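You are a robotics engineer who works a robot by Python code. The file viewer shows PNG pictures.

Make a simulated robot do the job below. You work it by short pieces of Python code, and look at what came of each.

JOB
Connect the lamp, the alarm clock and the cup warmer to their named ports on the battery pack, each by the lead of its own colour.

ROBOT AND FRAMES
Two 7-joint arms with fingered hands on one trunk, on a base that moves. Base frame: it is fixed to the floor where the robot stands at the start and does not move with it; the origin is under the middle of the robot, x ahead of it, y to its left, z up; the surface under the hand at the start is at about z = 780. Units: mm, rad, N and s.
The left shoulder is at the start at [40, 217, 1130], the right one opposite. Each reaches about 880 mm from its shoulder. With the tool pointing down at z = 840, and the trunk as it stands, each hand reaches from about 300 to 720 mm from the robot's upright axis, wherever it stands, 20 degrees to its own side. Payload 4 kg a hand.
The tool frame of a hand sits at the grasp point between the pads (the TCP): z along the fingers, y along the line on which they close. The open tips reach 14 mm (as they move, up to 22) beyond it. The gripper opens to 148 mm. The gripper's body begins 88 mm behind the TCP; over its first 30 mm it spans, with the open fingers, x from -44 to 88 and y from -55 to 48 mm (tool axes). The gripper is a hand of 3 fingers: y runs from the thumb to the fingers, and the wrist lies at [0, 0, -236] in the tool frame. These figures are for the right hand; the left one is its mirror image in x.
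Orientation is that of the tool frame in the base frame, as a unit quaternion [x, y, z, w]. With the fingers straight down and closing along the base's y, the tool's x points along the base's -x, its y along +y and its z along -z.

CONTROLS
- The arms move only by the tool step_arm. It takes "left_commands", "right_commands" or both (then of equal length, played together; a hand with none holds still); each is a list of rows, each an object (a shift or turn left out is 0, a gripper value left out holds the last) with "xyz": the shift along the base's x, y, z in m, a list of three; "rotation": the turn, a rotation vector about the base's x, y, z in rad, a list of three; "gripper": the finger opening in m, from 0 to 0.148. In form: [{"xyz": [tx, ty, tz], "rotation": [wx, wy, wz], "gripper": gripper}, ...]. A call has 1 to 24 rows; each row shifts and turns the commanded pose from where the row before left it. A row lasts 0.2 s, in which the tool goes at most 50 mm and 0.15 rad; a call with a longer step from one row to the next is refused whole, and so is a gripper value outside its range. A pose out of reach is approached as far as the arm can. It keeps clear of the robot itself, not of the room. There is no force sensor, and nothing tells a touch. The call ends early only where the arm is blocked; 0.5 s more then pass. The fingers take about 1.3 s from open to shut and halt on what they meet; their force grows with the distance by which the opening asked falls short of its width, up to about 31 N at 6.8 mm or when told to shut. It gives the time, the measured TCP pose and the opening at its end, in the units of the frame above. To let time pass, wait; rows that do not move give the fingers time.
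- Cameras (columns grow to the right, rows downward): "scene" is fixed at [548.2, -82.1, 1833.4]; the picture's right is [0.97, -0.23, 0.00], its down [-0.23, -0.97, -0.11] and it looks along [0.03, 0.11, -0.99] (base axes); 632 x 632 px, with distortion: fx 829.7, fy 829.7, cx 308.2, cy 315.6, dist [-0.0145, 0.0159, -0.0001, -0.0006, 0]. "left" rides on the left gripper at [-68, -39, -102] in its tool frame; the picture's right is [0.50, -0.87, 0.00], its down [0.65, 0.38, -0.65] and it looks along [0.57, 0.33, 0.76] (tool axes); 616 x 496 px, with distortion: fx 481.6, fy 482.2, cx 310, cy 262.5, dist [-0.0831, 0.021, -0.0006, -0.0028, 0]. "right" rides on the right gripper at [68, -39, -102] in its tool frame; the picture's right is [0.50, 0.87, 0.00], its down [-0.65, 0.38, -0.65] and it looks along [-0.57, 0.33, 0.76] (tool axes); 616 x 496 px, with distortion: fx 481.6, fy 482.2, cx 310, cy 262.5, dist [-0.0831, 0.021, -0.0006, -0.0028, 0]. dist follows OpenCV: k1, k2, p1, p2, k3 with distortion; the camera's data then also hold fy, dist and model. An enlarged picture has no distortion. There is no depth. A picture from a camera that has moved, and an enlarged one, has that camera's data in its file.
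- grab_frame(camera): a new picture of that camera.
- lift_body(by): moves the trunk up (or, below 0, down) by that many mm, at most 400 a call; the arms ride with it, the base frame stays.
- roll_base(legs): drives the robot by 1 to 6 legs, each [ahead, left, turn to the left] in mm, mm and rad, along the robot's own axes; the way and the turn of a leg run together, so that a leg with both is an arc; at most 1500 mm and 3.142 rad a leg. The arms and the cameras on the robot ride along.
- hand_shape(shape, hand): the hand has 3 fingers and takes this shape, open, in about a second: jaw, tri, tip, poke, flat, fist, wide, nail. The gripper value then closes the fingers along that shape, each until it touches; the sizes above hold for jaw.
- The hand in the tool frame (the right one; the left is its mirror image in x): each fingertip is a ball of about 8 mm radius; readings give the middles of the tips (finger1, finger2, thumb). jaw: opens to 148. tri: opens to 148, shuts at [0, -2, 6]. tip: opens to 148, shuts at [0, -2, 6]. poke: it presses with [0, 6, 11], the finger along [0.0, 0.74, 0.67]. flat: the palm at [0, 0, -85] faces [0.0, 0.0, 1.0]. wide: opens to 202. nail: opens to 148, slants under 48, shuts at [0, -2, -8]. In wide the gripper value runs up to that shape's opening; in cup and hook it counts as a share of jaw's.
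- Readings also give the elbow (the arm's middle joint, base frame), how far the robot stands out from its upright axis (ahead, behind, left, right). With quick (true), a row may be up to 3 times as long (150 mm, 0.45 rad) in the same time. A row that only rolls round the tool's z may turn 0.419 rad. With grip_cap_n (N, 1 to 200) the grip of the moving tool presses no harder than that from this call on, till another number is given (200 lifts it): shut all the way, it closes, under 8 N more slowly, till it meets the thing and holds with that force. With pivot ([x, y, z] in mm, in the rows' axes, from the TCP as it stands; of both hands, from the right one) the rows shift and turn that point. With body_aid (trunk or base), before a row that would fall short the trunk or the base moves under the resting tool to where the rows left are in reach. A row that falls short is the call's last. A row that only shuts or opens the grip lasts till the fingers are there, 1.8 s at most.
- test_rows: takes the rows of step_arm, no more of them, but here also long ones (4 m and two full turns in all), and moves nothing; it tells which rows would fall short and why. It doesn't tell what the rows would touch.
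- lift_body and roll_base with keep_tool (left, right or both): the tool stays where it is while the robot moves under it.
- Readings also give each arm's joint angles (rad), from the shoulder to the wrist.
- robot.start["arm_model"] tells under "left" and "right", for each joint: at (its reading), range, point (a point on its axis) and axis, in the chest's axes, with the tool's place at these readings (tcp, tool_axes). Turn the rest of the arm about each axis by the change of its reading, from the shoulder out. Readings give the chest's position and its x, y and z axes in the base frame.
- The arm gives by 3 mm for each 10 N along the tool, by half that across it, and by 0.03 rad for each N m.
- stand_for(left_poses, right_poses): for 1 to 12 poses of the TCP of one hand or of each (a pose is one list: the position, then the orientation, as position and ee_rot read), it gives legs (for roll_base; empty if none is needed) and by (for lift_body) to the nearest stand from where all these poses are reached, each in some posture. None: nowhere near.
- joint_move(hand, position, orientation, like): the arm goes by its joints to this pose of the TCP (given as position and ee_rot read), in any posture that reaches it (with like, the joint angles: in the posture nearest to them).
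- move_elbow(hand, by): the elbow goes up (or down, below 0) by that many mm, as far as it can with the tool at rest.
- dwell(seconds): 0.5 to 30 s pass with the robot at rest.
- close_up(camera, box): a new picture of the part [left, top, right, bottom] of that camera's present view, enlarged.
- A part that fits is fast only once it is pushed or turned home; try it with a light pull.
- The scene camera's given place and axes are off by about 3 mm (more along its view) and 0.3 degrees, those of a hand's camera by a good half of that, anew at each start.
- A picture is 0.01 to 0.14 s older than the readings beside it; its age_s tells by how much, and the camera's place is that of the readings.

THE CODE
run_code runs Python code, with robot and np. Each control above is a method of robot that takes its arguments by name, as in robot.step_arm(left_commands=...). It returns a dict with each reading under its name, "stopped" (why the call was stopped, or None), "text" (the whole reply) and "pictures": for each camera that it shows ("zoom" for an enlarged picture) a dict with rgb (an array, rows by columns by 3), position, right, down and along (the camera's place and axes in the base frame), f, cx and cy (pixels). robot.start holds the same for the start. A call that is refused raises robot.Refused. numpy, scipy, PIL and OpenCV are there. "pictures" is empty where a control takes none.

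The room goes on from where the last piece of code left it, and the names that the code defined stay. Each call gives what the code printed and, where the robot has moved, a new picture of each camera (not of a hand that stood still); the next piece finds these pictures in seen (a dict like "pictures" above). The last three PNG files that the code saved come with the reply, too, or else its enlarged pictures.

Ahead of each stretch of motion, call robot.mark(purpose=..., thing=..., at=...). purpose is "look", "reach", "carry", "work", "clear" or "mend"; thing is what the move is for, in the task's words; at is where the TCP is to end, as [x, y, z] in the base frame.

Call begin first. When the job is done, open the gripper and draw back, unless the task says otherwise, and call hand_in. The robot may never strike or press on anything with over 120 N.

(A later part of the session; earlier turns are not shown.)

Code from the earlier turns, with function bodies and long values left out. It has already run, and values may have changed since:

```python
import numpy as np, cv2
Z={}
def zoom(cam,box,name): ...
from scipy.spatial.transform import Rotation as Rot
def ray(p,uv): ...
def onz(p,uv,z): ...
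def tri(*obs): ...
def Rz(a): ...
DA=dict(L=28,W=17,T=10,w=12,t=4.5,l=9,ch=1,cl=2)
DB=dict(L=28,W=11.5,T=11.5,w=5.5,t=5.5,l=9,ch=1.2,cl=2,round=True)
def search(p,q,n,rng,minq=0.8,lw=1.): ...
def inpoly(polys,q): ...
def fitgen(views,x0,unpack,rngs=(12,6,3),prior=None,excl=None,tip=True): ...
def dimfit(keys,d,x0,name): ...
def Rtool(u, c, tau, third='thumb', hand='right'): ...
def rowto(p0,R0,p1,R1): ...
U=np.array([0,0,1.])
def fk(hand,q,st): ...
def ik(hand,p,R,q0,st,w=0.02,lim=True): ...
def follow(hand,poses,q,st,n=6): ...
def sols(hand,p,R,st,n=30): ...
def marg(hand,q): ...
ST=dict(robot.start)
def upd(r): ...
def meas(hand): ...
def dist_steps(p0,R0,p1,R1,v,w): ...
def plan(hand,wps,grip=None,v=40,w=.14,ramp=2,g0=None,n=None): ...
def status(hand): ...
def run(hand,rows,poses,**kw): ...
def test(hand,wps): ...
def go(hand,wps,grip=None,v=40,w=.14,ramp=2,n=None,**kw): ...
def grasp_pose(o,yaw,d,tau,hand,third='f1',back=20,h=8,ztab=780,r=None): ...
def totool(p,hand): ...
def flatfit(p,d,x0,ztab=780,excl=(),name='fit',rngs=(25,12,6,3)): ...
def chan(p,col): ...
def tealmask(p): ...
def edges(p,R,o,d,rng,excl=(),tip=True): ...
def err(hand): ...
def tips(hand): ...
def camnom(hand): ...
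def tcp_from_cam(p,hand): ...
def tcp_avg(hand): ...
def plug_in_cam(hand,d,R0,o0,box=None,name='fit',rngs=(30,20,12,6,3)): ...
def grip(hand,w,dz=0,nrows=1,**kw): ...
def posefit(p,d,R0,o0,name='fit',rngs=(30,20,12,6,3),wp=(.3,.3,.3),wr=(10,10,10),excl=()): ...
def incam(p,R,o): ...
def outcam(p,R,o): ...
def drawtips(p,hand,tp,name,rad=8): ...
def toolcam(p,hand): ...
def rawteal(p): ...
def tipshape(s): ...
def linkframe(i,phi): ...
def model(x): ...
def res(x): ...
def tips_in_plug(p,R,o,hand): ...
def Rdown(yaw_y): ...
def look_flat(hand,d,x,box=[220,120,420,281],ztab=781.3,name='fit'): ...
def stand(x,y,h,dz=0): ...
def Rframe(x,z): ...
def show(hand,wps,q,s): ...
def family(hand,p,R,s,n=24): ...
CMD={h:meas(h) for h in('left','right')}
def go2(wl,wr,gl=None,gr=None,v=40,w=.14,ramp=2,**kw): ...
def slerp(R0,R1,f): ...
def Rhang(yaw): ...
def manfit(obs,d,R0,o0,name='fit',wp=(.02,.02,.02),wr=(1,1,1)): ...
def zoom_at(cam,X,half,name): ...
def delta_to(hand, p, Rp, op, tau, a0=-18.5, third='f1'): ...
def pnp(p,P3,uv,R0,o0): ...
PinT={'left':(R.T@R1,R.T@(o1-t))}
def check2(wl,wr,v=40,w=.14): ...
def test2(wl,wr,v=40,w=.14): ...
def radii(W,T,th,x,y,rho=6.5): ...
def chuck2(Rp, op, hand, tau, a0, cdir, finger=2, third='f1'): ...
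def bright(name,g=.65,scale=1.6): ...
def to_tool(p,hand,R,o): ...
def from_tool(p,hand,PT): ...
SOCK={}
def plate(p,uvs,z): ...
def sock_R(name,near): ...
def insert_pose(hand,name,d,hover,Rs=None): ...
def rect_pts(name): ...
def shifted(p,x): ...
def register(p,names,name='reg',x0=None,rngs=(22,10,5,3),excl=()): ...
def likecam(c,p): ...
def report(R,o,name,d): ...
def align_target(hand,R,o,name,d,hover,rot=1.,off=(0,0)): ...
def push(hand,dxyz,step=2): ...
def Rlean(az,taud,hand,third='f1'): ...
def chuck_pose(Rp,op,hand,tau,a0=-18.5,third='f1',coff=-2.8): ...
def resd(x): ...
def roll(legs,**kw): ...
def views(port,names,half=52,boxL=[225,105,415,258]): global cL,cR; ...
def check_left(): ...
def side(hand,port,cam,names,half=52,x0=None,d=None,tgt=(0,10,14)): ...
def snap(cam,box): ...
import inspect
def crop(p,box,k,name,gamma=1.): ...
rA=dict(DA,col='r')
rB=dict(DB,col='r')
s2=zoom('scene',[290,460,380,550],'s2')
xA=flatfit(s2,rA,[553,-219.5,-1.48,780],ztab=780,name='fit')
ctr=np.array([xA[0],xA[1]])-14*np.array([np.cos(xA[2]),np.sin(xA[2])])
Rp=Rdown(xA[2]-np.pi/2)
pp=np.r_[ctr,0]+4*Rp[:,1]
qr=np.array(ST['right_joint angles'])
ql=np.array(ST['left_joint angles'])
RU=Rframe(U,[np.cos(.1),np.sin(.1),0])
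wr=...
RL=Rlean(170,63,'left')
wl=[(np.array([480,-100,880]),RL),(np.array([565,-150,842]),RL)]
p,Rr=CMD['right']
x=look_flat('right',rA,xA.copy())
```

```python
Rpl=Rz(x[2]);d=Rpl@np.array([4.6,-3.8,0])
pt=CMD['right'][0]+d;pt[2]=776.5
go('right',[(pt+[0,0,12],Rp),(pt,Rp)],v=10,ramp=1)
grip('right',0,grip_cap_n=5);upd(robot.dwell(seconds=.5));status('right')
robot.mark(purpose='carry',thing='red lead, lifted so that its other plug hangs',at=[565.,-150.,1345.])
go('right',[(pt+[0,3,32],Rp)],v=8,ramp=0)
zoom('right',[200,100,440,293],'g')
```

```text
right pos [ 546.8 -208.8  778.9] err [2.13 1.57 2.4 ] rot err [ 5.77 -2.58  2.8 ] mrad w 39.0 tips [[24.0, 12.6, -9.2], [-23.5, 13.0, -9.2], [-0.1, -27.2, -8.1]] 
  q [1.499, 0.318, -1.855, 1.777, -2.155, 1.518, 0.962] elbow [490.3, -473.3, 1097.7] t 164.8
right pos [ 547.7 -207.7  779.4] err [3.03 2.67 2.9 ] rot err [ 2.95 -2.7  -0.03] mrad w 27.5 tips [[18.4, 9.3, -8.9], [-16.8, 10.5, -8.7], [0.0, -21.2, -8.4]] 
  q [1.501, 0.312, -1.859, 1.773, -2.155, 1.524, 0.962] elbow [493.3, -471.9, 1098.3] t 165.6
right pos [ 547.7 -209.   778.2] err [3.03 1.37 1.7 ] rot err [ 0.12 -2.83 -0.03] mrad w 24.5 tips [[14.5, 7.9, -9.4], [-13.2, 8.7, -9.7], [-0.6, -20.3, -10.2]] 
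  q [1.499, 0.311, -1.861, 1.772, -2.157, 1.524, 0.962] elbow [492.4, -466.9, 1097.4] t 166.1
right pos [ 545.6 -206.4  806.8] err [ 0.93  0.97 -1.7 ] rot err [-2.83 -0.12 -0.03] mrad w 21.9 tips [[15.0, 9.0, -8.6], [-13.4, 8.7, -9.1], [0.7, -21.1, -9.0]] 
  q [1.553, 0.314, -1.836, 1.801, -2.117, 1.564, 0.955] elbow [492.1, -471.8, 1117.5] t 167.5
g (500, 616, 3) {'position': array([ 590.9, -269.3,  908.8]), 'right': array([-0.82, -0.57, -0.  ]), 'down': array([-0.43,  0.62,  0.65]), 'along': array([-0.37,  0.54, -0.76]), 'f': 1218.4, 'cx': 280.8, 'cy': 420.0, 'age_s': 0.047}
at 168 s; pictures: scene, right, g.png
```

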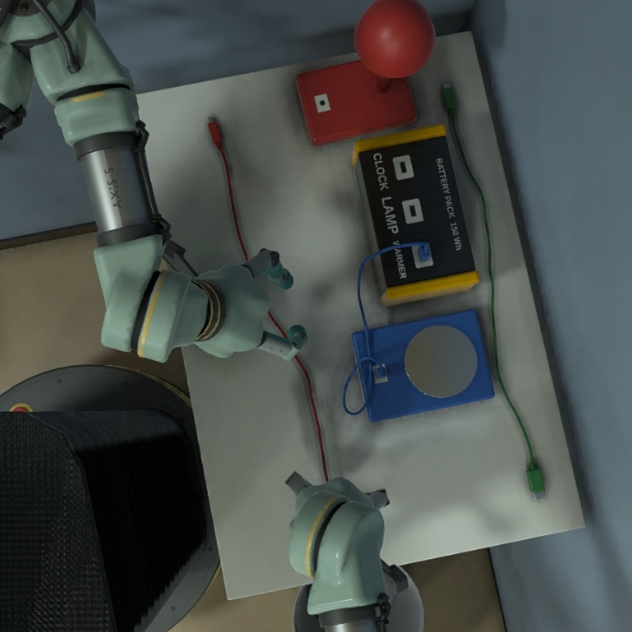

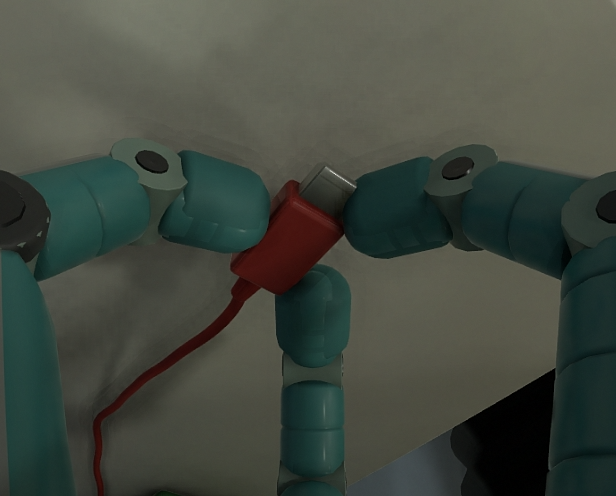

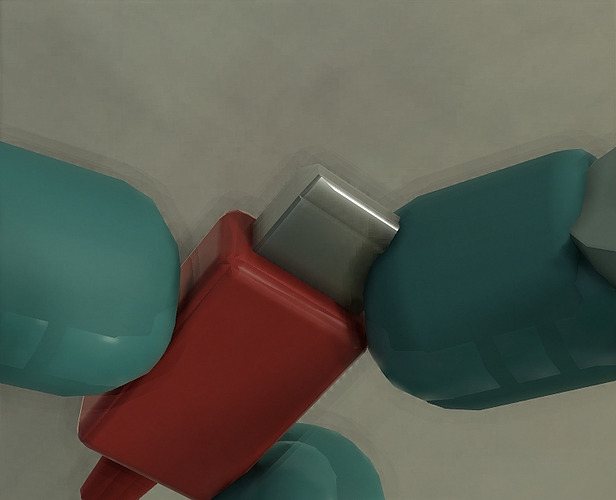

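```python
RL=Rlean(160,63,'left')
p0=CMD['right'][0]
wr=[(p0+[5,15,95],Rp),(np.array([570,-160,1130]),slerp(Rp,RU,.55)),(np.array([575,-150,1345]),RU)]
wl=[(np.array([505,-20,900]),slerp(CMD['left'][1],RL,.4)),(np.array([497,-125,858]),RL)]
check2(wl,wr,v=30);test2(wl,wr,v=30)
show('left',wl+[(np.array([570,-150,842]),RL)],np.array(ST['left_joint angles']),ST)
```

```text
rows 21 tcp dist [259. 252. 239. 221. 206. 196. 191. 191. 195. 205. 219. 237. 258. 282. 310. 339. 369. 399. 430. 462. 483. 494.] 
min arm gap 157.08610445533176 max left elbow y 307.73262914271106 ik err [0. 0.] margins [0.   0.17]
['every row is in reach']
   [505 -20 900] q [ 1.71  0.72 -1.84  2.51  1.54 -1.72  0.16] e 0.0 elbow [ 427.76  267.4  1165.  ] marg 0.0
   [ 497 -125  858] q [ 1.57  0.42 -1.85  2.39  1.42 -1.73  0.15] e 0.0 elbow [ 480.58  171.84 1125.52] marg 0.12
   [ 570 -150  842] q [ 1.51  0.39 -1.79  2.1   1.39 -1.58 -0.14] e 0.0 elbow [ 483.48  160.44 1106.11] marg 0.41
at 168 s; pictures: scene
```

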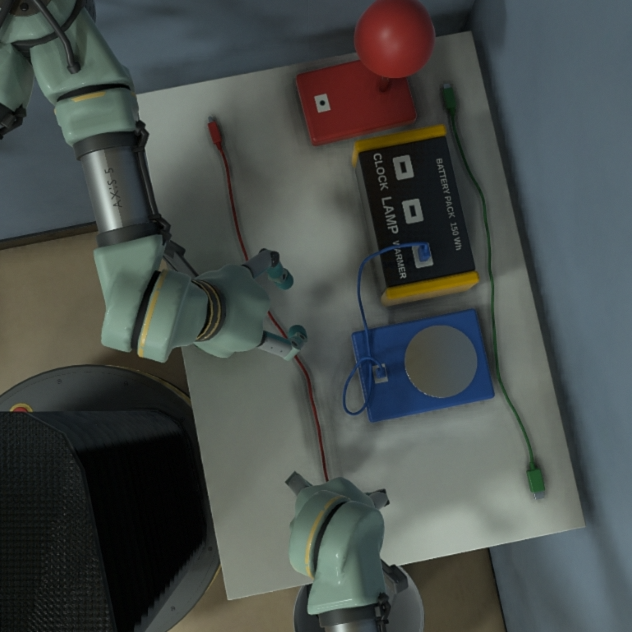

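```python
go('right',wr,v=30)
robot.mark(purpose='reach',thing='red lead, hanging round plug',at=[575.,-150.,842.])
go('left',[(np.array([518,-35,890]),slerp(CMD['left'][1],RL,.4)),(np.array([500,-122,858]),RL)],v=25)
upd(robot.dwell(seconds=2))
a=zoom('left',[150,60,470,318],'h1')
```

```text
right pos [ 577.5 -147.8 1344.7] err [ 2.5  2.2 -0.3] rot err [1.27 2.9  6.13] mrad w 22.0 tips [[15.0, 9.0, -8.6], [-13.4, 7.8, -8.7], [0.7, -21.1, -9.0]] 
  q [2.798, 0.15, -2.011, 2.166, -2.649, 1.548, 0.136] elbow [270.1, -416.5, 1471.7] t 172.1
left pos [ 499.7 -122.7  858.3] err [-0.3 -0.7  0.3] rot err [-4.78 -1.16 -4.06] mrad w 49.1 tips [[-27.4, 15.8, 6.0], [28.3, 16.8, 6.6], [-0.2, -32.7, 5.8]] 
  q [1.587, 0.433, -1.857, 2.409, 1.414, -1.716, 0.152] elbow [476.0, 175.3, 1129.4] t 174.7
h1 (500, 616, 3) {'position': array([448.1, -32.3, 931.2]), 'right': array([0.9 , 0.2 , 0.39]), 'down': array([-0.19, -0.63,  0.76]), 'along': array([ 0.4 , -0.75, -0.52]), 'f': 906.2, 'cx': 306.5, 'cy': 392.3, 'age_s': 0.018}
at 177 s; pictures: scene, right, left, h1.png
```

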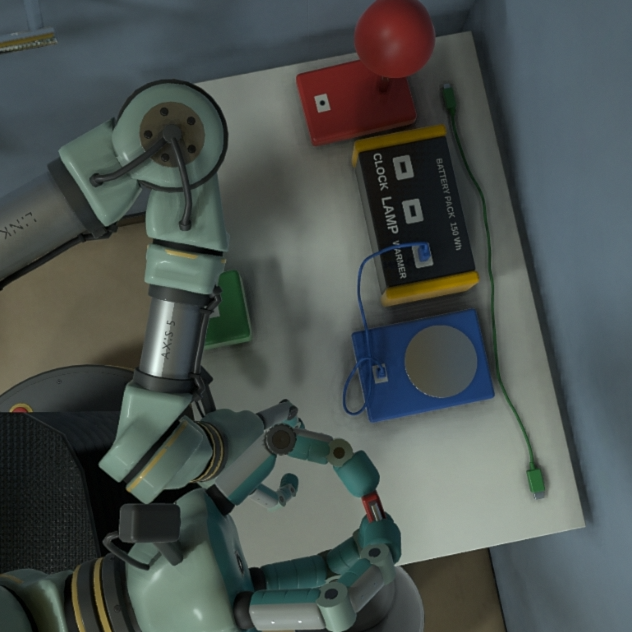

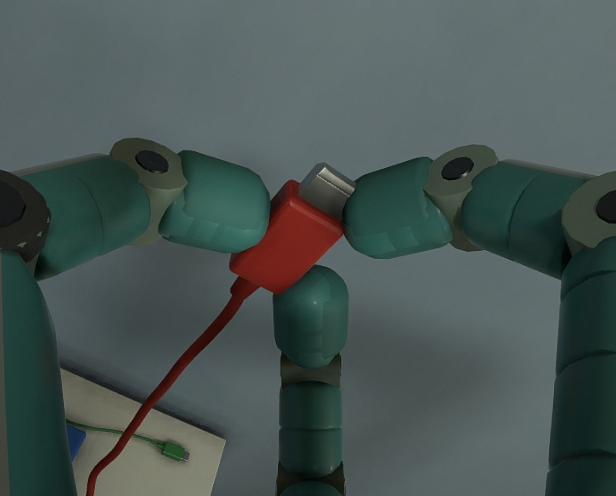

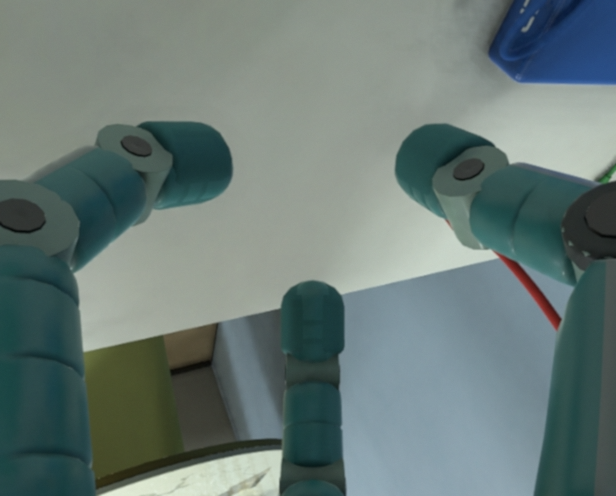

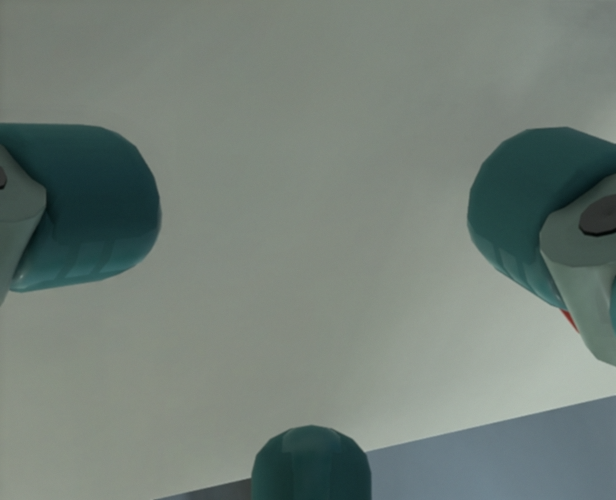

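```python
pl=robot.grab_frame(camera='left')['pictures']['left']
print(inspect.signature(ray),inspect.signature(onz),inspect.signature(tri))
def ony(p,uv,y):
    r=ray(p,uv) if len(inspect.signature(ray).parameters)==2 else ray(p,*uv)
    r=np.array(r).reshape(-1)[-3:];c=np.array(p['position']);return c+r*(y-c[1])/r[1]
for uv in[(447,222),(498,255),(558,325)]:
    print(uv,[ony(pl,uv,y) for y in(-135,-150,-165)])
zoom('scene',[280,420,420,560],'s2')
zoom('left',[380,150,600,327],'h1')
```

```text
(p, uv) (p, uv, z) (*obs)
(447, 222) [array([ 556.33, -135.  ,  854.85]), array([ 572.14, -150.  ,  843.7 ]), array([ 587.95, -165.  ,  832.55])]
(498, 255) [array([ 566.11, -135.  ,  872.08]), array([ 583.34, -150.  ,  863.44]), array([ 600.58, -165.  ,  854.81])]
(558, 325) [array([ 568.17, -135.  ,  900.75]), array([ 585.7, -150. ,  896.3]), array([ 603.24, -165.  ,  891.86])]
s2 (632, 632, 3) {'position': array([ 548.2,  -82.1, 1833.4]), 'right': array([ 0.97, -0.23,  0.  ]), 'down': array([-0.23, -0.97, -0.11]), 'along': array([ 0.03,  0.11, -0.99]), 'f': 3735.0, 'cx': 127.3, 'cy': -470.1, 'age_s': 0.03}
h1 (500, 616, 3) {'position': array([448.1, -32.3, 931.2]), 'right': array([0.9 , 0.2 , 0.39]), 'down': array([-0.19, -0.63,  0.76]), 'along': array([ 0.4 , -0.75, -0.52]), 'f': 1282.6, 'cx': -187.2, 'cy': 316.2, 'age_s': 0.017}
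at 177 s; pictures: s2.png, h1.png
```

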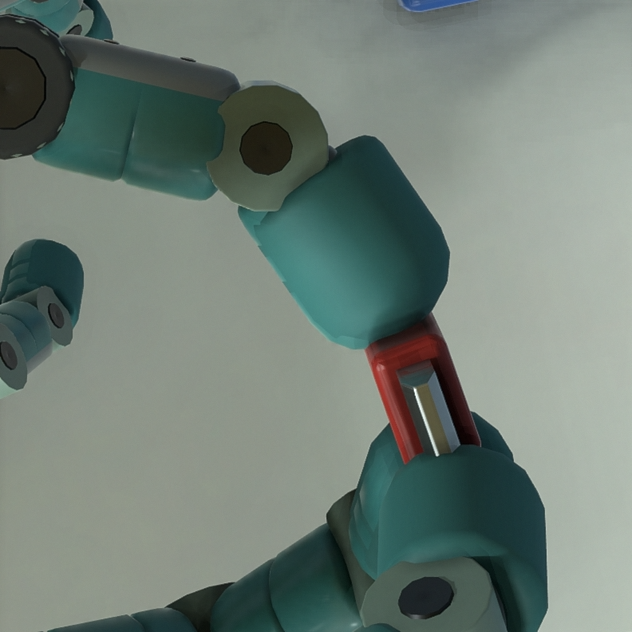

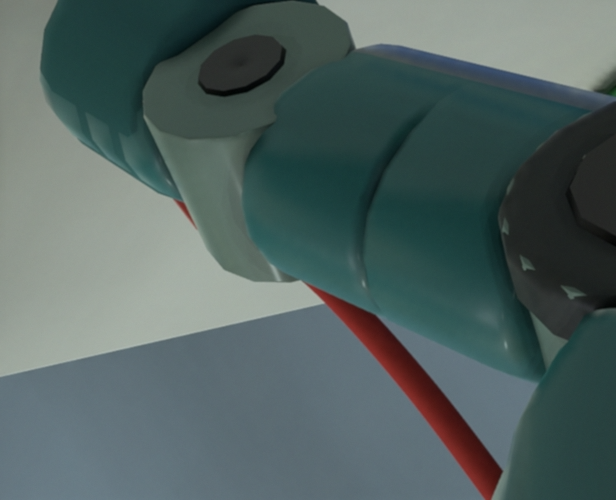

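```python
go('left',[(np.array([538,-135,848]),RL)],v=15)
a=zoom('left',[230,80,490,289],'h1')
```

```text
left pos [ 537.7 -135.2  848.9] err [-0.3 -0.2  0.9] rot err [-4.78 -1.16 -4.06] mrad w 49.1 tips [[-27.4, 15.8, 6.0], [28.3, 16.8, 6.6], [-0.2, -32.7, 5.8]] 
  q [1.555, 0.422, -1.827, 2.257, 1.395, -1.635, -0.005] elbow [482.2, 170.4, 1120.7] t 178.5
h1 (500, 616, 3) {'position': array([485.9, -44.5, 923.3]), 'right': array([0.9 , 0.2 , 0.39]), 'down': array([-0.19, -0.63,  0.75]), 'along': array([ 0.4 , -0.75, -0.52]), 'f': 1116.5, 'cx': 187.1, 'cy': 435.4, 'age_s': 0.026}
at 178 s; pictures: scene, left, h1.png
```

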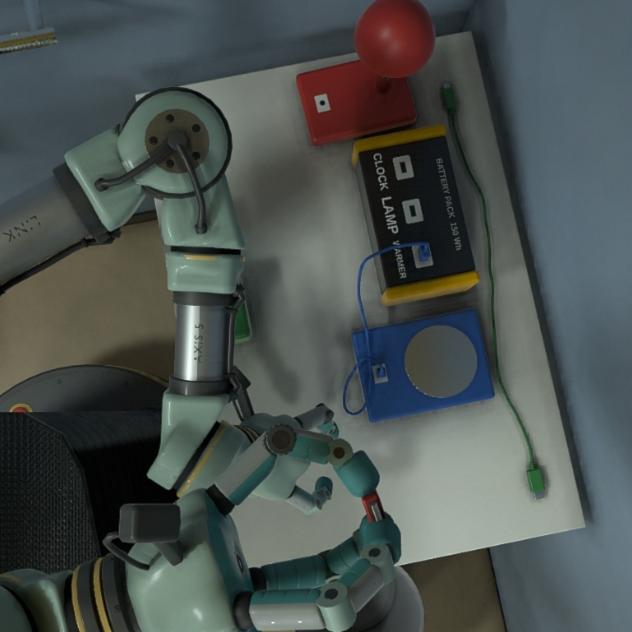

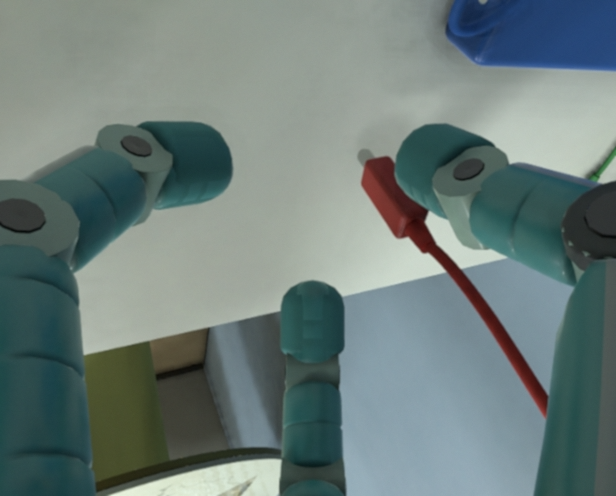

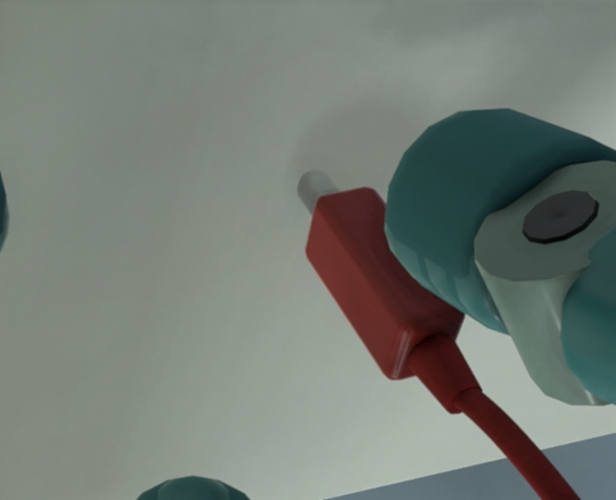

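```python
h=Z['h1']
B=[(318,198),(345,191),(368,187),(378,194),(312,222),(306,252),(340,304),(385,375),(393,379),(410,376),(464,318),(457,337)]
T=[(298,188),(303,176),(315,171),(328,176),(336,187),(306,206)]
for yaw in (np.radians(170),):
    R,o=manfit([(h,B,T)],rB,Rhang(yaw),np.array([570,-148,825.]),'fit')
h2=zoom('left',[230,80,490,289],'h2')
R2,o2=posefit(h2,rB,R,o,'fit2',rngs=(12,6,3));print(o2,R2)
```

```text
o [ 576.64 -142.58  822.41] axis [ 0.05 -0.06 -1.  ] c [-0.99 -0.11 -0.04] yaw c deg -173.4 rms 0.61 sd [0.82 0.62 0.83 2.91 1.27 1.57]
h2 (500, 616, 3) {'position': array([485.9, -44.5, 923.3]), 'right': array([0.9 , 0.2 , 0.39]), 'down': array([-0.19, -0.63,  0.75]), 'along': array([ 0.4 , -0.75, -0.52]), 'f': 1116.5, 'cx': 187.1, 'cy': 435.4, 'age_s': 0.026}
fit [ 1.89  1.57 -1.09 -0.37 -1.42 -3.64] med res 0.2357311874606822 n 91
[ 577.99 -144.11  820.66] [[ 0.03  0.12 -0.99]
 [-0.02 -0.99 -0.12]
 [-1.    0.02 -0.03]]
at 178 s; pictures: fit.png, h2.png, fit2.png
```

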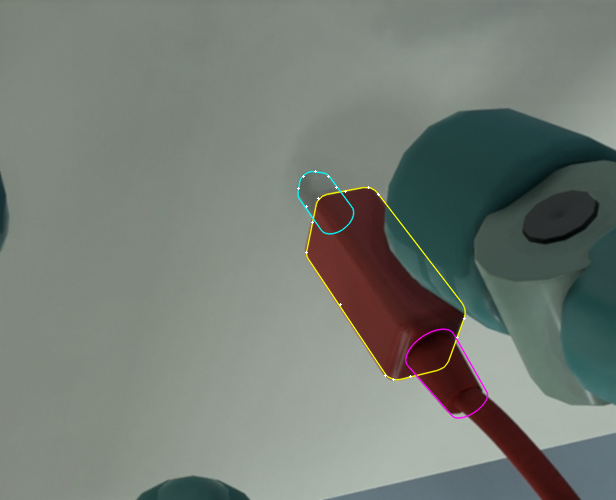

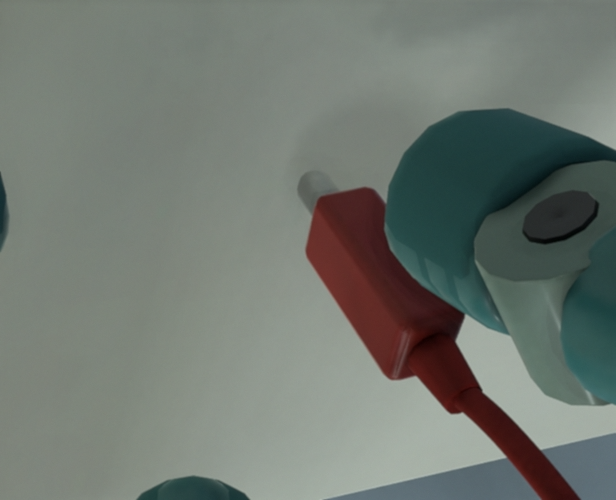

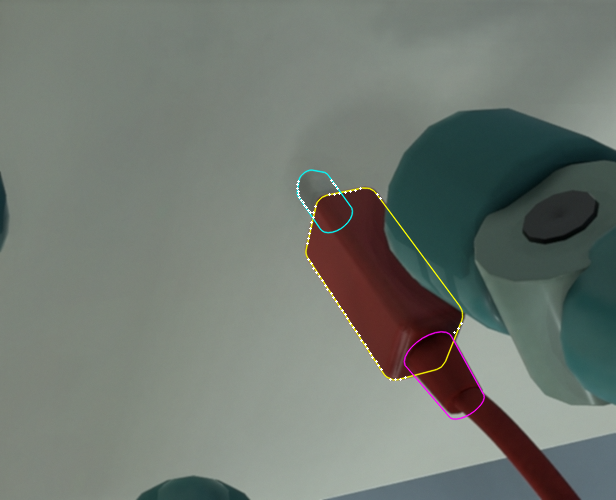

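```python
def delta2(hand,pic,Rp,op,tau,a0,cdir,finger,third,off=0.):
    t,R=tcp_from_cam(pic,hand);pg,Rg=chuck2(Rp,op,hand,tau,a0,cdir,finger,third);pg=pg+(off-1.5)*cdir
    return CMD[hand][0]+pg-t,Rg@R.T@CMD[hand][1]
Rm=slerp(R,R2,.5);om=(o+o2)/2
tau=np.radians(63)
pg,Rg=delta2('left',h2,Rm,om,tau,-20,Rm[:,1],1,'f1',0.);print(pg,Rot.from_matrix(Rg@CMD['left'][1].T).as_rotvec())
go('left',[(pg,Rg)],v=10)
grip('left',32);upd(robot.dwell(seconds=.5));status('left')
h=zoom('left',[200,90,440,283],'h1')
R3,o3=posefit(h,rB,Rm,om,'fit2',rngs=(25,12,6,3));print(o3,R3);print(tips_in_plug(h,R3,o3,'left'))
```

```text
[ 573.   -140.34  844.62] [-0.04 -0.04 -0.  ]
left pos [ 573.4 -140.9  845. ] err [ 0.4  -0.56  0.38] rot err [-0.25  5.04  1.19] mrad w 49.1 tips [[-27.4, 15.8, 6.0], [28.3, 16.8, 6.6], [-0.2, -32.7, 5.8]] 
  q [1.513, 0.445, -1.796, 2.159, 1.318, -1.553, -0.129] elbow [477.5, 178.1, 1105.9] t 180.0
left pos [ 573.3 -141.1  844.9] err [ 0.3  -0.76  0.28] rot err [-0.25  5.04  1.19] mrad w 31.7 tips [[-18.7, 10.9, 4.7], [18.5, 11.3, 4.5], [1.0, -22.6, 5.2]] 
  q [1.513, 0.443, -1.796, 2.159, 1.318, -1.555, -0.129] elbow [477.5, 178.1, 1105.9] t 181.4
left pos [ 573.3 -141.1  844.9] err [ 0.3  -0.76  0.28] rot err [-0.25  5.04  1.19] mrad w 33.2 tips [[-19.7, 12.0, 5.8], [20.4, 12.0, 6.4], [0.5, -23.8, 5.8]] 
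  q [1.513, 0.443, -1.796, 2.159, 1.318, -1.555, -0.129] elbow [477.5, 178.1, 1105.9] t 181.9
h1 (500, 616, 3) {'position': array([517.9, -46.6, 912.9]), 'right': array([0.88, 0.22, 0.42]), 'down': array([-0.21, -0.6 ,  0.77]), 'along': array([ 0.42, -0.77, -0.48]), 'f': 1216.6, 'cx': 280.9, 'cy': 445.4, 'age_s': 0.032}
fit [ 0.63 -3.83  0.56  0.53  0.83 -0.1 ] med res 0.08106688269827964 n 146
[ 576.34 -139.63  820.73] [[ 0.05  0.11 -0.99]
 [-0.04 -0.99 -0.11]
 [-1.    0.04 -0.04]]
[[ -9.    -5.67  18.52]
 [-23.96  26.17  -0.74]
 [-24.57 -10.38 -19.23]]
at 182 s; pictures: scene, left, h1.png, fit2.png
```

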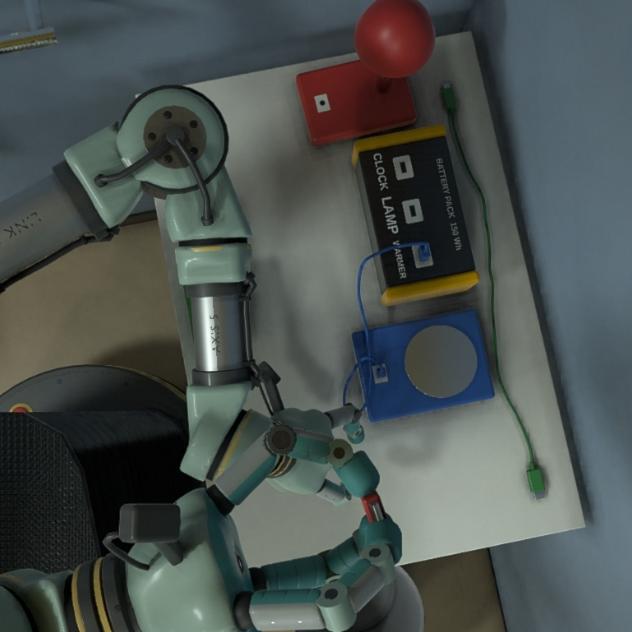

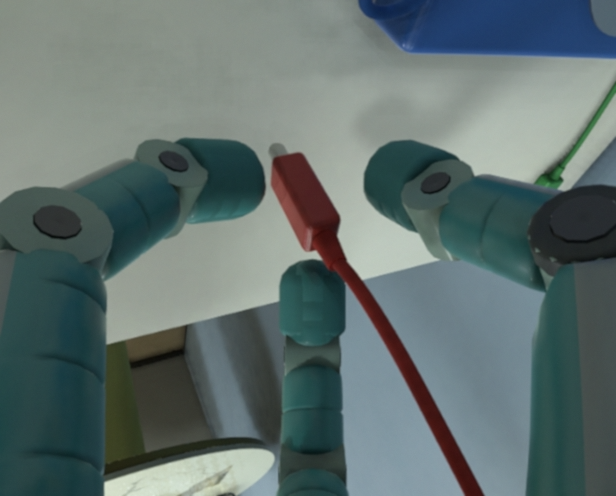

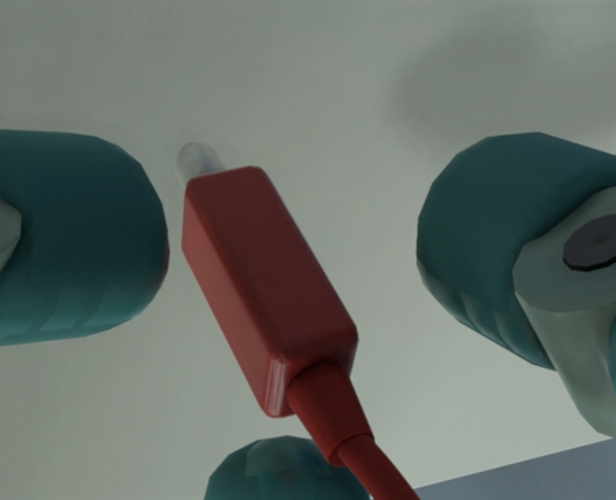

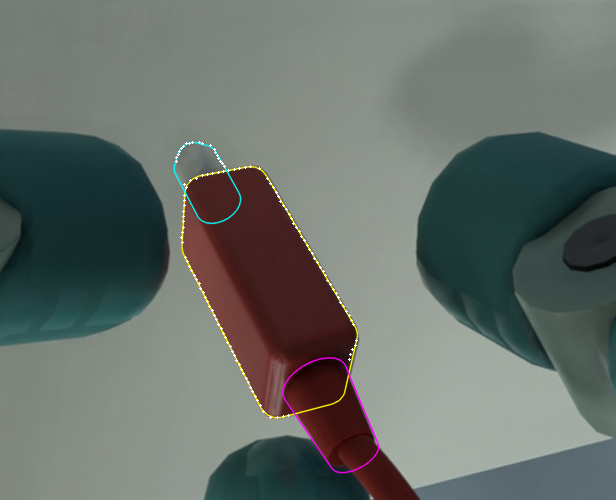

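```python
pg=CMD['left'][0]+R3@np.array([-.3,-3.0,.4])
go('left',[(pg,None)],v=3,ramp=0,grip=28,n=2)
upd(robot.dwell(seconds=.5));status('left')
h=zoom('left',[200,90,440,283],'h1')
R3,o3=posefit(h,rB,R3,o3,'fit2',rngs=(25,12,6,3));print(o3,R3);t=tips_in_plug(h,R3,o3,'left');print(t,t.mean(0))
```

```text
left pos [ 572.6 -137.9  845.8] err [ 0.34 -0.5   1.02] rot err [-0.25  5.04  1.19] mrad w 28.0 tips [[-18.1, 10.7, 5.2], [17.9, 9.9, 5.0], [-0.3, -21.2, 7.1]] 
  q [1.515, 0.452, -1.798, 2.168, 1.316, -1.555, -0.127] elbow [475.4, 181.4, 1105.6] t 182.7
left pos [ 572.8 -137.5  845.6] err [ 0.54 -0.1   0.82] rot err [-0.25  5.04  1.19] mrad w 28.4 tips [[-19.1, 11.1, 6.0], [18.6, 10.6, 6.1], [0.4, -22.2, 5.7]] 
  q [1.513, 0.454, -1.798, 2.168, 1.316, -1.555, -0.129] elbow [475.4, 181.4, 1105.6] t 183.2
h1 (500, 616, 3) {'position': array([517.8, -43.6, 912.7]), 'right': array([0.88, 0.22, 0.42]), 'down': array([-0.21, -0.6 ,  0.77]), 'along': array([ 0.42, -0.77, -0.48]), 'f': 1216.6, 'cx': 280.9, 'cy': 445.4, 'age_s': 0.014}
fit [ 1.03  0.62 -1.42  1.08  0.16 -0.36] med res 0.2134799798714282 n 141
[ 577.87 -140.13  819.78] [[ 0.05  0.1  -0.99]
 [-0.03 -0.99 -0.1 ]
 [-1.    0.04 -0.04]]
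[[-10.12  -9.22  18.67]
 [-24.75  20.07  -0.01]
 [-25.07 -13.55 -16.64]] [-19.98  -0.9    0.68]
at 183 s; pictures: scene, left, h1.png, fit2.png
```

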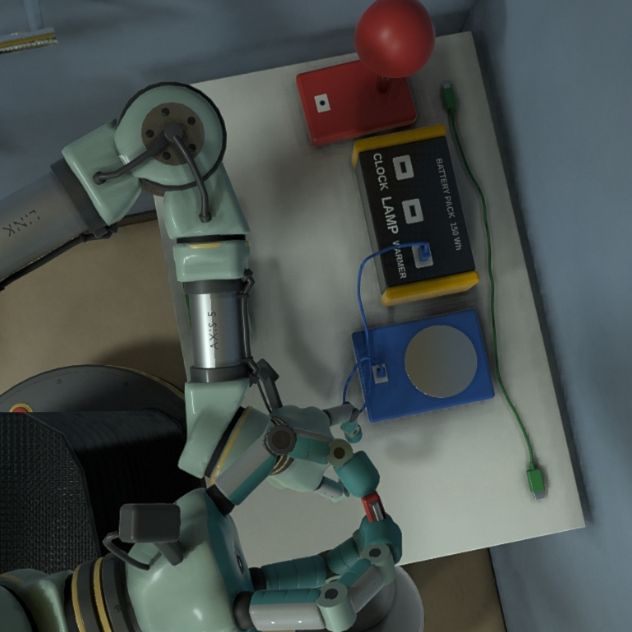

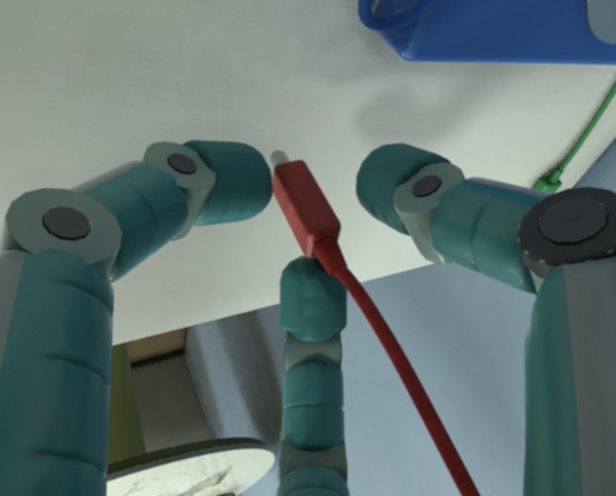

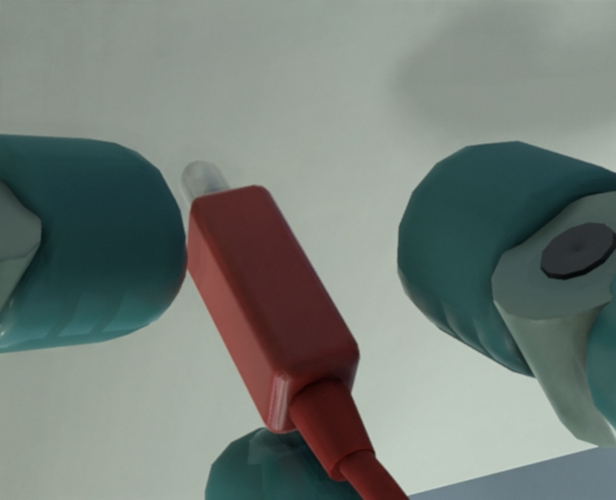

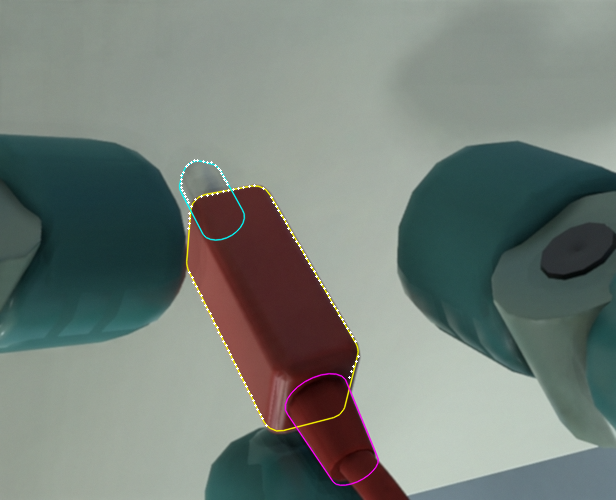

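```python
grip('left',0,grip_cap_n=6);upd(robot.dwell(seconds=.5));status('left')
h=zoom('left',[200,90,440,283],'h1')
R4,o4=posefit(h,rB,R3,o3,'fit2',rngs=(25,12,6,3));print(o4,R4);t=tips_in_plug(h,R4,o4,'left');print(t,t.mean(0))
```

```text
left pos [ 572.8 -137.5  845.7] err [ 0.54 -0.1   0.92] rot err [-0.25  5.04  1.19] mrad w 11.4 tips [[-9.5, 6.5, 4.5], [9.4, 5.2, 3.9], [-0.2, -9.0, 5.3]] 
  q [1.515, 0.452, -1.798, 2.168, 1.316, -1.555, -0.129] elbow [475.4, 181.4, 1105.6] t 184.8
left pos [ 572.8 -137.5  845.7] err [ 0.54 -0.1   0.92] rot err [-0.25  5.04  1.19] mrad w 10.3 tips [[-10.2, 6.2, 5.2], [9.4, 5.2, 3.9], [-0.2, -9.0, 5.3]] 
  q [1.513, 0.452, -1.798, 2.168, 1.316, -1.555, -0.129] elbow [475.4, 181.4, 1105.6] t 185.4
h1 (500, 616, 3) {'position': array([517.8, -43.6, 912.8]), 'right': array([0.88, 0.22, 0.42]), 'down': array([-0.21, -0.6 ,  0.77]), 'along': array([ 0.42, -0.77, -0.48]), 'f': 1216.6, 'cx': 280.9, 'cy': 445.4, 'age_s': 0.045}
fit [-0.51  1.61 -6.23 -7.18 33.14  3.89] med res 0.4768083504503693 n 75
[ 584.2  -141.09  820.62] [[ 0.37  0.16 -0.91]
 [-0.02 -0.98 -0.18]
 [-0.93  0.09 -0.36]]
[[-19.86  -7.22  10.74]
 [-24.77   8.34  -0.25]
 [-21.07  -6.85  -7.41]] [-21.9   -1.91   1.02]
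at 186 s; pictures: scene, left, h1.png, fit2.png
```

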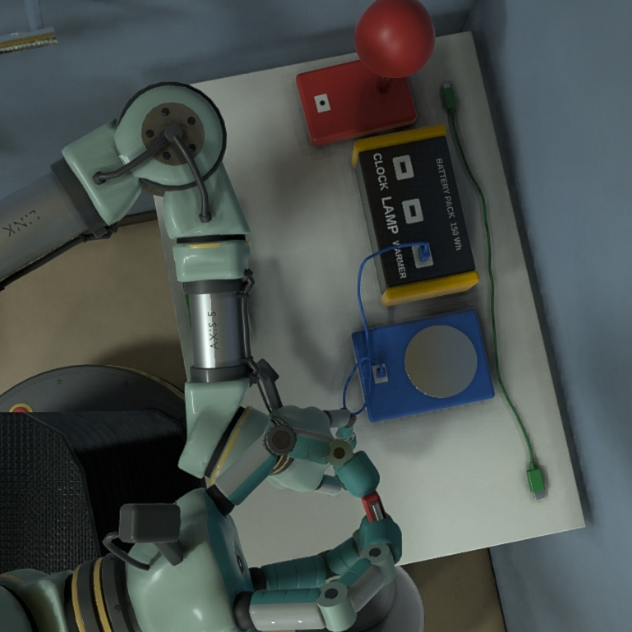

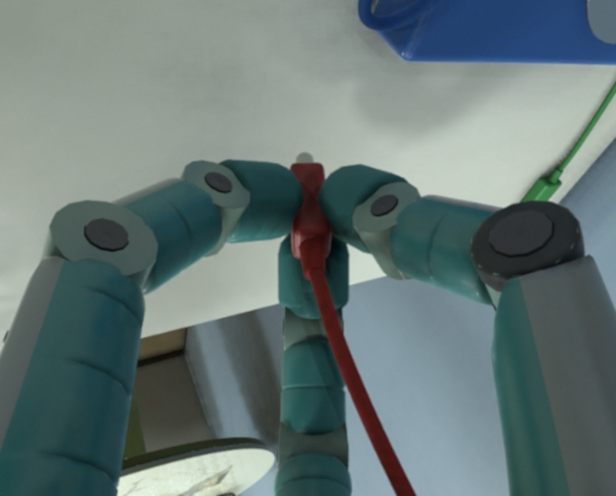

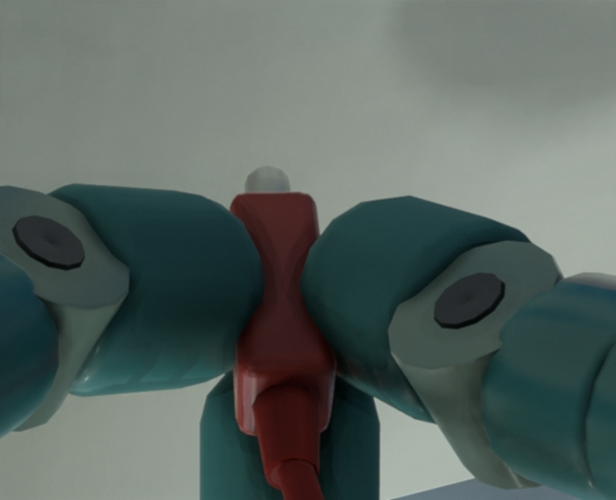

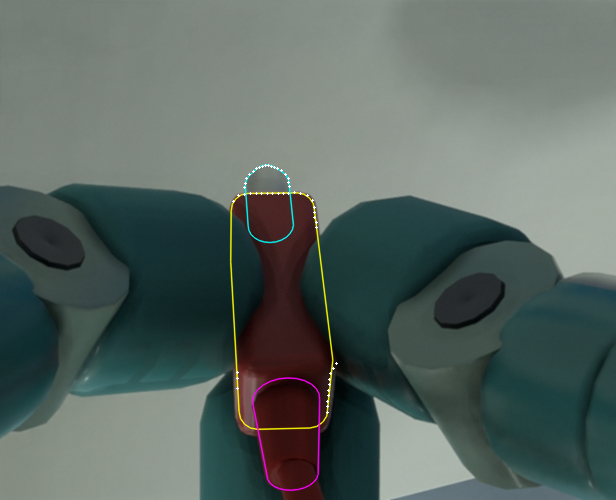

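```python
B=[(232,204),(238,196),(250,193.5),(280,193),(308,193.5),(316,201),(319,230),(335,372),(333,400),(331,424),(324,431),(243,433),(236,422),(235,375)]
T=[(245,186),(250,173),(267,165.5),(284,172),(290,186)]
R5,o5=manfit([(h,B,T)],rB,R4,o4,'fit')
print(tips_in_plug(h,R5,o5,'left'));PT=to_tool(h,'left',R5,o5);print(PT)
sc=zoom('scene',[290,0,450,160],'s1')
```

```text
o [ 581.3  -136.87  824.95] axis [ 0.38 -0.05 -0.92] c [-0.91 -0.18 -0.36] yaw c deg -168.6 rms 0.76 sd [0.65 0.54 0.08 1.88 0.35 1.21]
[[-14.77  -2.67  10.36]
 [-19.27  13.02  -0.61]
 [-15.9   -2.24  -7.8 ]]
(array([[-0.17,  0.84, -0.52],
       [-0.03,  0.52,  0.85],
       [ 0.99,  0.16, -0.06]]), array([-5.02, -1.64, 20.83]))
s1 (632, 632, 3) {'position': array([ 548.2,  -82.1, 1833.4]), 'right': array([ 0.97, -0.23,  0.  ]), 'down': array([-0.23, -0.97, -0.11]), 'along': array([ 0.03,  0.11, -0.99]), 'f': 3264.1, 'cx': 72.0, 'cy': 1244.1, 'age_s': 0.047}
at 187 s; pictures: fit.png, s1.png
```

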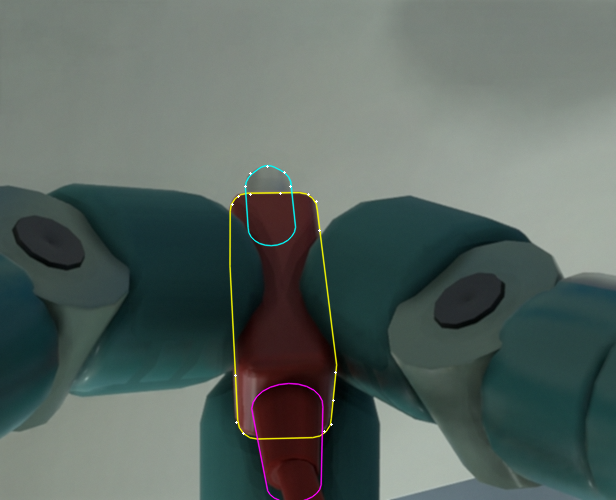

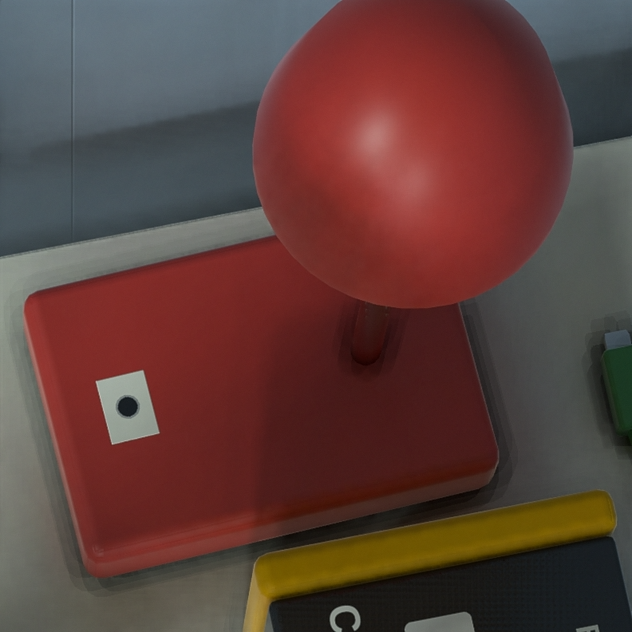

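```python
PinT['left']=PT
c=np.array(sc['position']);r=np.array(ray(sc,(413,146))).reshape(-1)[-3:];Xs=c+r*(297-c[1])/r[1];print('shade',Xs,160/sc['f']*(Xs-c)@np.array(sc['along']),onz(sc,(366,350),804.5))
RLc=CMD['left'][1];RRc=Rlean(205,63,'right')
wl=[(np.array([555,-60,930]),RLc),(np.array([545,-10,1080]),RLc),(np.array([545,-50,1210]),RLc),(np.array([545,-140,1258]),RLc)]
wr=[(np.array([590,-230,1250]),slerp(RU,RRc,.2)),(np.array([595,-280,1100]),slerp(RU,RRc,.55)),(np.array([575,-250,950]),slerp(RU,RRc,.9)),(np.array([550,-167,888]),RRc)]
check2(wl,wr,v=30);test2(wl,wr,v=30)
show('left',wl,np.array(ST['left_joint angles']),ST);show('right',wr,np.array(ST['right_joint angles']),ST)
```

```text
shade [735.07 297.   954.31] 45.09774359883386 [735.28 297.19 804.5 ]
rows 23 tcp dist [500. 488. 463. 429. 399. 374. 349. 320. 296. 278. 268. 267. 273. 264. 261. 266. 280. 300. 324. 327. 334. 349. 363. 371.] 
min arm gap 192.37541039079608 max left elbow y 303.04407126320655 ik err [0. 0.] margins [0.17 0.18]
['every row is in reach']
   [555 -60 930] q [ 1.71  0.7  -1.74  2.33  1.53 -1.53 -0.26] e 0.0 elbow [ 430.16  261.85 1169.34] marg 0.18
   [ 545  -10 1080] q [ 2.07  0.85 -1.62  2.26  2.06 -1.61 -0.51] e 0.0 elbow [ 365.41  304.13 1258.18] marg 0.25
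   [ 545  -50 1210] q [ 2.32  0.67 -1.58  1.96  2.42 -1.75 -0.56] e 0.0 elbow [ 356.46  252.84 1341.55] marg 0.45
   [ 545 -140 1258] q [ 2.4   0.41 -1.57  1.73  2.49 -1.77 -0.52] e 0.0 elbow [ 369.13  166.38 1389.38] marg 0.37
   [ 590 -230 1250] q [ 2.64  0.22 -2.05  2.29 -2.66  1.78  0.5 ] e 0.0 elbow [ 321.85 -436.37 1445.61] marg 0.2
   [ 595 -280 1100] q [ 2.25  0.37 -1.92  2.27 -2.55  1.92  1.02] e 0.0 elbow [ 414.83 -490.95 1346.42] marg 0.25
   [ 575 -250  950] q [ 1.71  0.53 -1.66  2.22 -2.55  1.78  1.6 ] e 0.0 elbow [ 462.43 -544.54 1177.76] marg 0.29
   [ 550 -167  888] q [ 1.49  0.37 -1.61  2.16 -2.67  1.76  1.89] e 0.0 elbow [ 485.46 -489.59 1106.1 ] marg 0.19
at 187 s; pictures: scene
```

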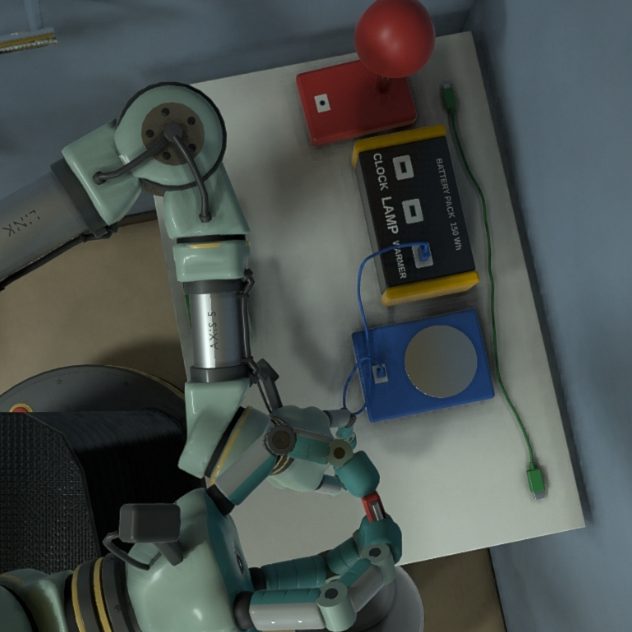

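```python
wl=[(np.array([548,-85,930]),RLc),(np.array([520,-35,1080]),RLc),(np.array([525,-65,1210]),RLc),(np.array([545,-140,1258]),RLc)]
wr=[(np.array([660,-205,1250]),slerp(RU,RRc,.2)),(np.array([690,-240,1100]),slerp(RU,RRc,.55)),(np.array([620,-225,950]),slerp(RU,RRc,.9)),(np.array([550,-167,888]),RRc)]
check2(wl,wr,v=30);test2(wl,wr,v=30)
show('left',wl,np.array(ST['left_joint angles']),ST);show('right',wr,np.array(ST['right_joint angles']),ST)
```

```text
rows 23 tcp dist [500. 488. 463. 428. 397. 371. 345. 315. 290. 272. 261. 259. 265. 255. 250. 254. 267. 287. 314. 321. 331. 348. 363. 371.] 
min arm gap 162.4697422037523 max left elbow y 284.98063504870174 ik err [0. 0.] margins [0.14 0.16]
['every row is in reach']
   [548 -85 930] q [ 1.71  0.62 -1.75  2.34  1.53 -1.57 -0.17] e 0.0 elbow [ 446.32  236.63 1173.76] marg 0.18
   [ 520  -35 1080] q [ 2.1   0.79 -1.61  2.34  2.07 -1.61 -0.37] e 0.0 elbow [ 374.98  286.95 1273.33] marg 0.18
   [ 525  -65 1210] q [ 2.34  0.65 -1.56  2.01  2.43 -1.75 -0.49] e 0.0 elbow [ 355.66  245.13 1349.7 ] marg 0.43
   [ 545 -140 1258] q [ 2.39  0.41 -1.55  1.73  2.49 -1.79 -0.5 ] e 0.0 elbow [ 372.06  166.34 1386.67] marg 0.37
   [ 660 -205 1250] q [ 2.51  0.17 -2.09  2.05 -2.7   1.67  0.43] e 0.0 elbow [ 361.02 -418.85 1421.1 ] marg 0.16
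   [ 690 -240 1100] q [ 2.13  0.27 -1.93  1.87 -2.55  1.77  0.86] e 0.0 elbow [ 445.52 -453.03 1317.3 ] marg 0.31
   [ 620 -225  950] q [ 1.68  0.46 -1.64  2.02 -2.52  1.74  1.51] e 0.0 elbow [ 474.83 -518.04 1171.34] marg 0.34
   [ 550 -167  888] q [ 1.48  0.37 -1.6   2.16 -2.68  1.77  1.88] e 0.0 elbow [ 485.22 -489.68 1103.52] marg 0.18
at 187 s; pictures: scene
```

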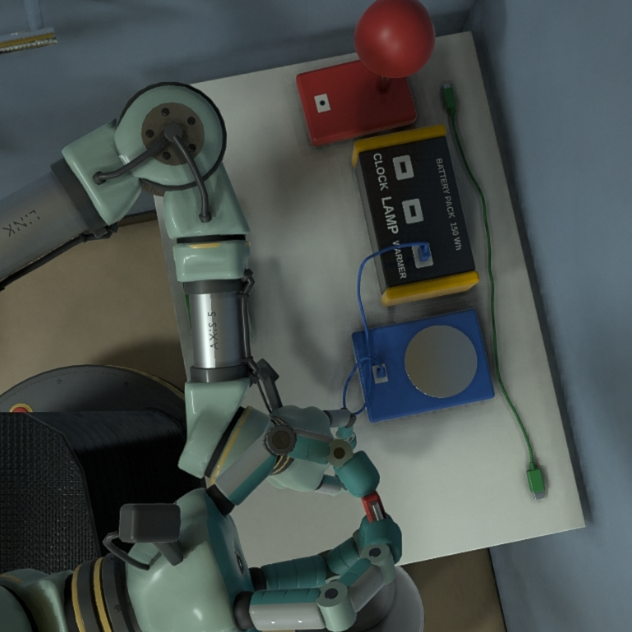

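```python
robot.mark(purpose='carry',thing='red lead: raise the round plug so that the large plug can hang',at=[545.,-140.,1258.])
grip('left',0,grip_cap_n=11)
h=zoom('left',[200,90,440,283],'h1')
wr[-1]=(np.array([550,-167,912]),RRc);wr[-2]=(np.array([620,-225,965]),wr[-2][1])
```

```text
left pos [ 572.8 -137.5  845.7] err [ 0.54 -0.1   0.92] rot err [-0.25  5.04  1.19] mrad w 10.3 tips [[-10.2, 5.7, 4.6], [6.8, 4.6, 3.1], [0.4, -10.3, 3.8]] 
  q [1.515, 0.454, -1.798, 2.168, 1.316, -1.555, -0.129] elbow [475.4, 181.4, 1105.6] t 187.2
h1 (500, 616, 3) {'position': array([517.8, -43.6, 912.8]), 'right': array([0.88, 0.22, 0.42]), 'down': array([-0.21, -0.6 ,  0.77]), 'along': array([ 0.42, -0.77, -0.48]), 'f': 1216.6, 'cx': 280.9, 'cy': 445.4, 'age_s': 0.034}
at 187 s; pictures: scene, h1.png
```

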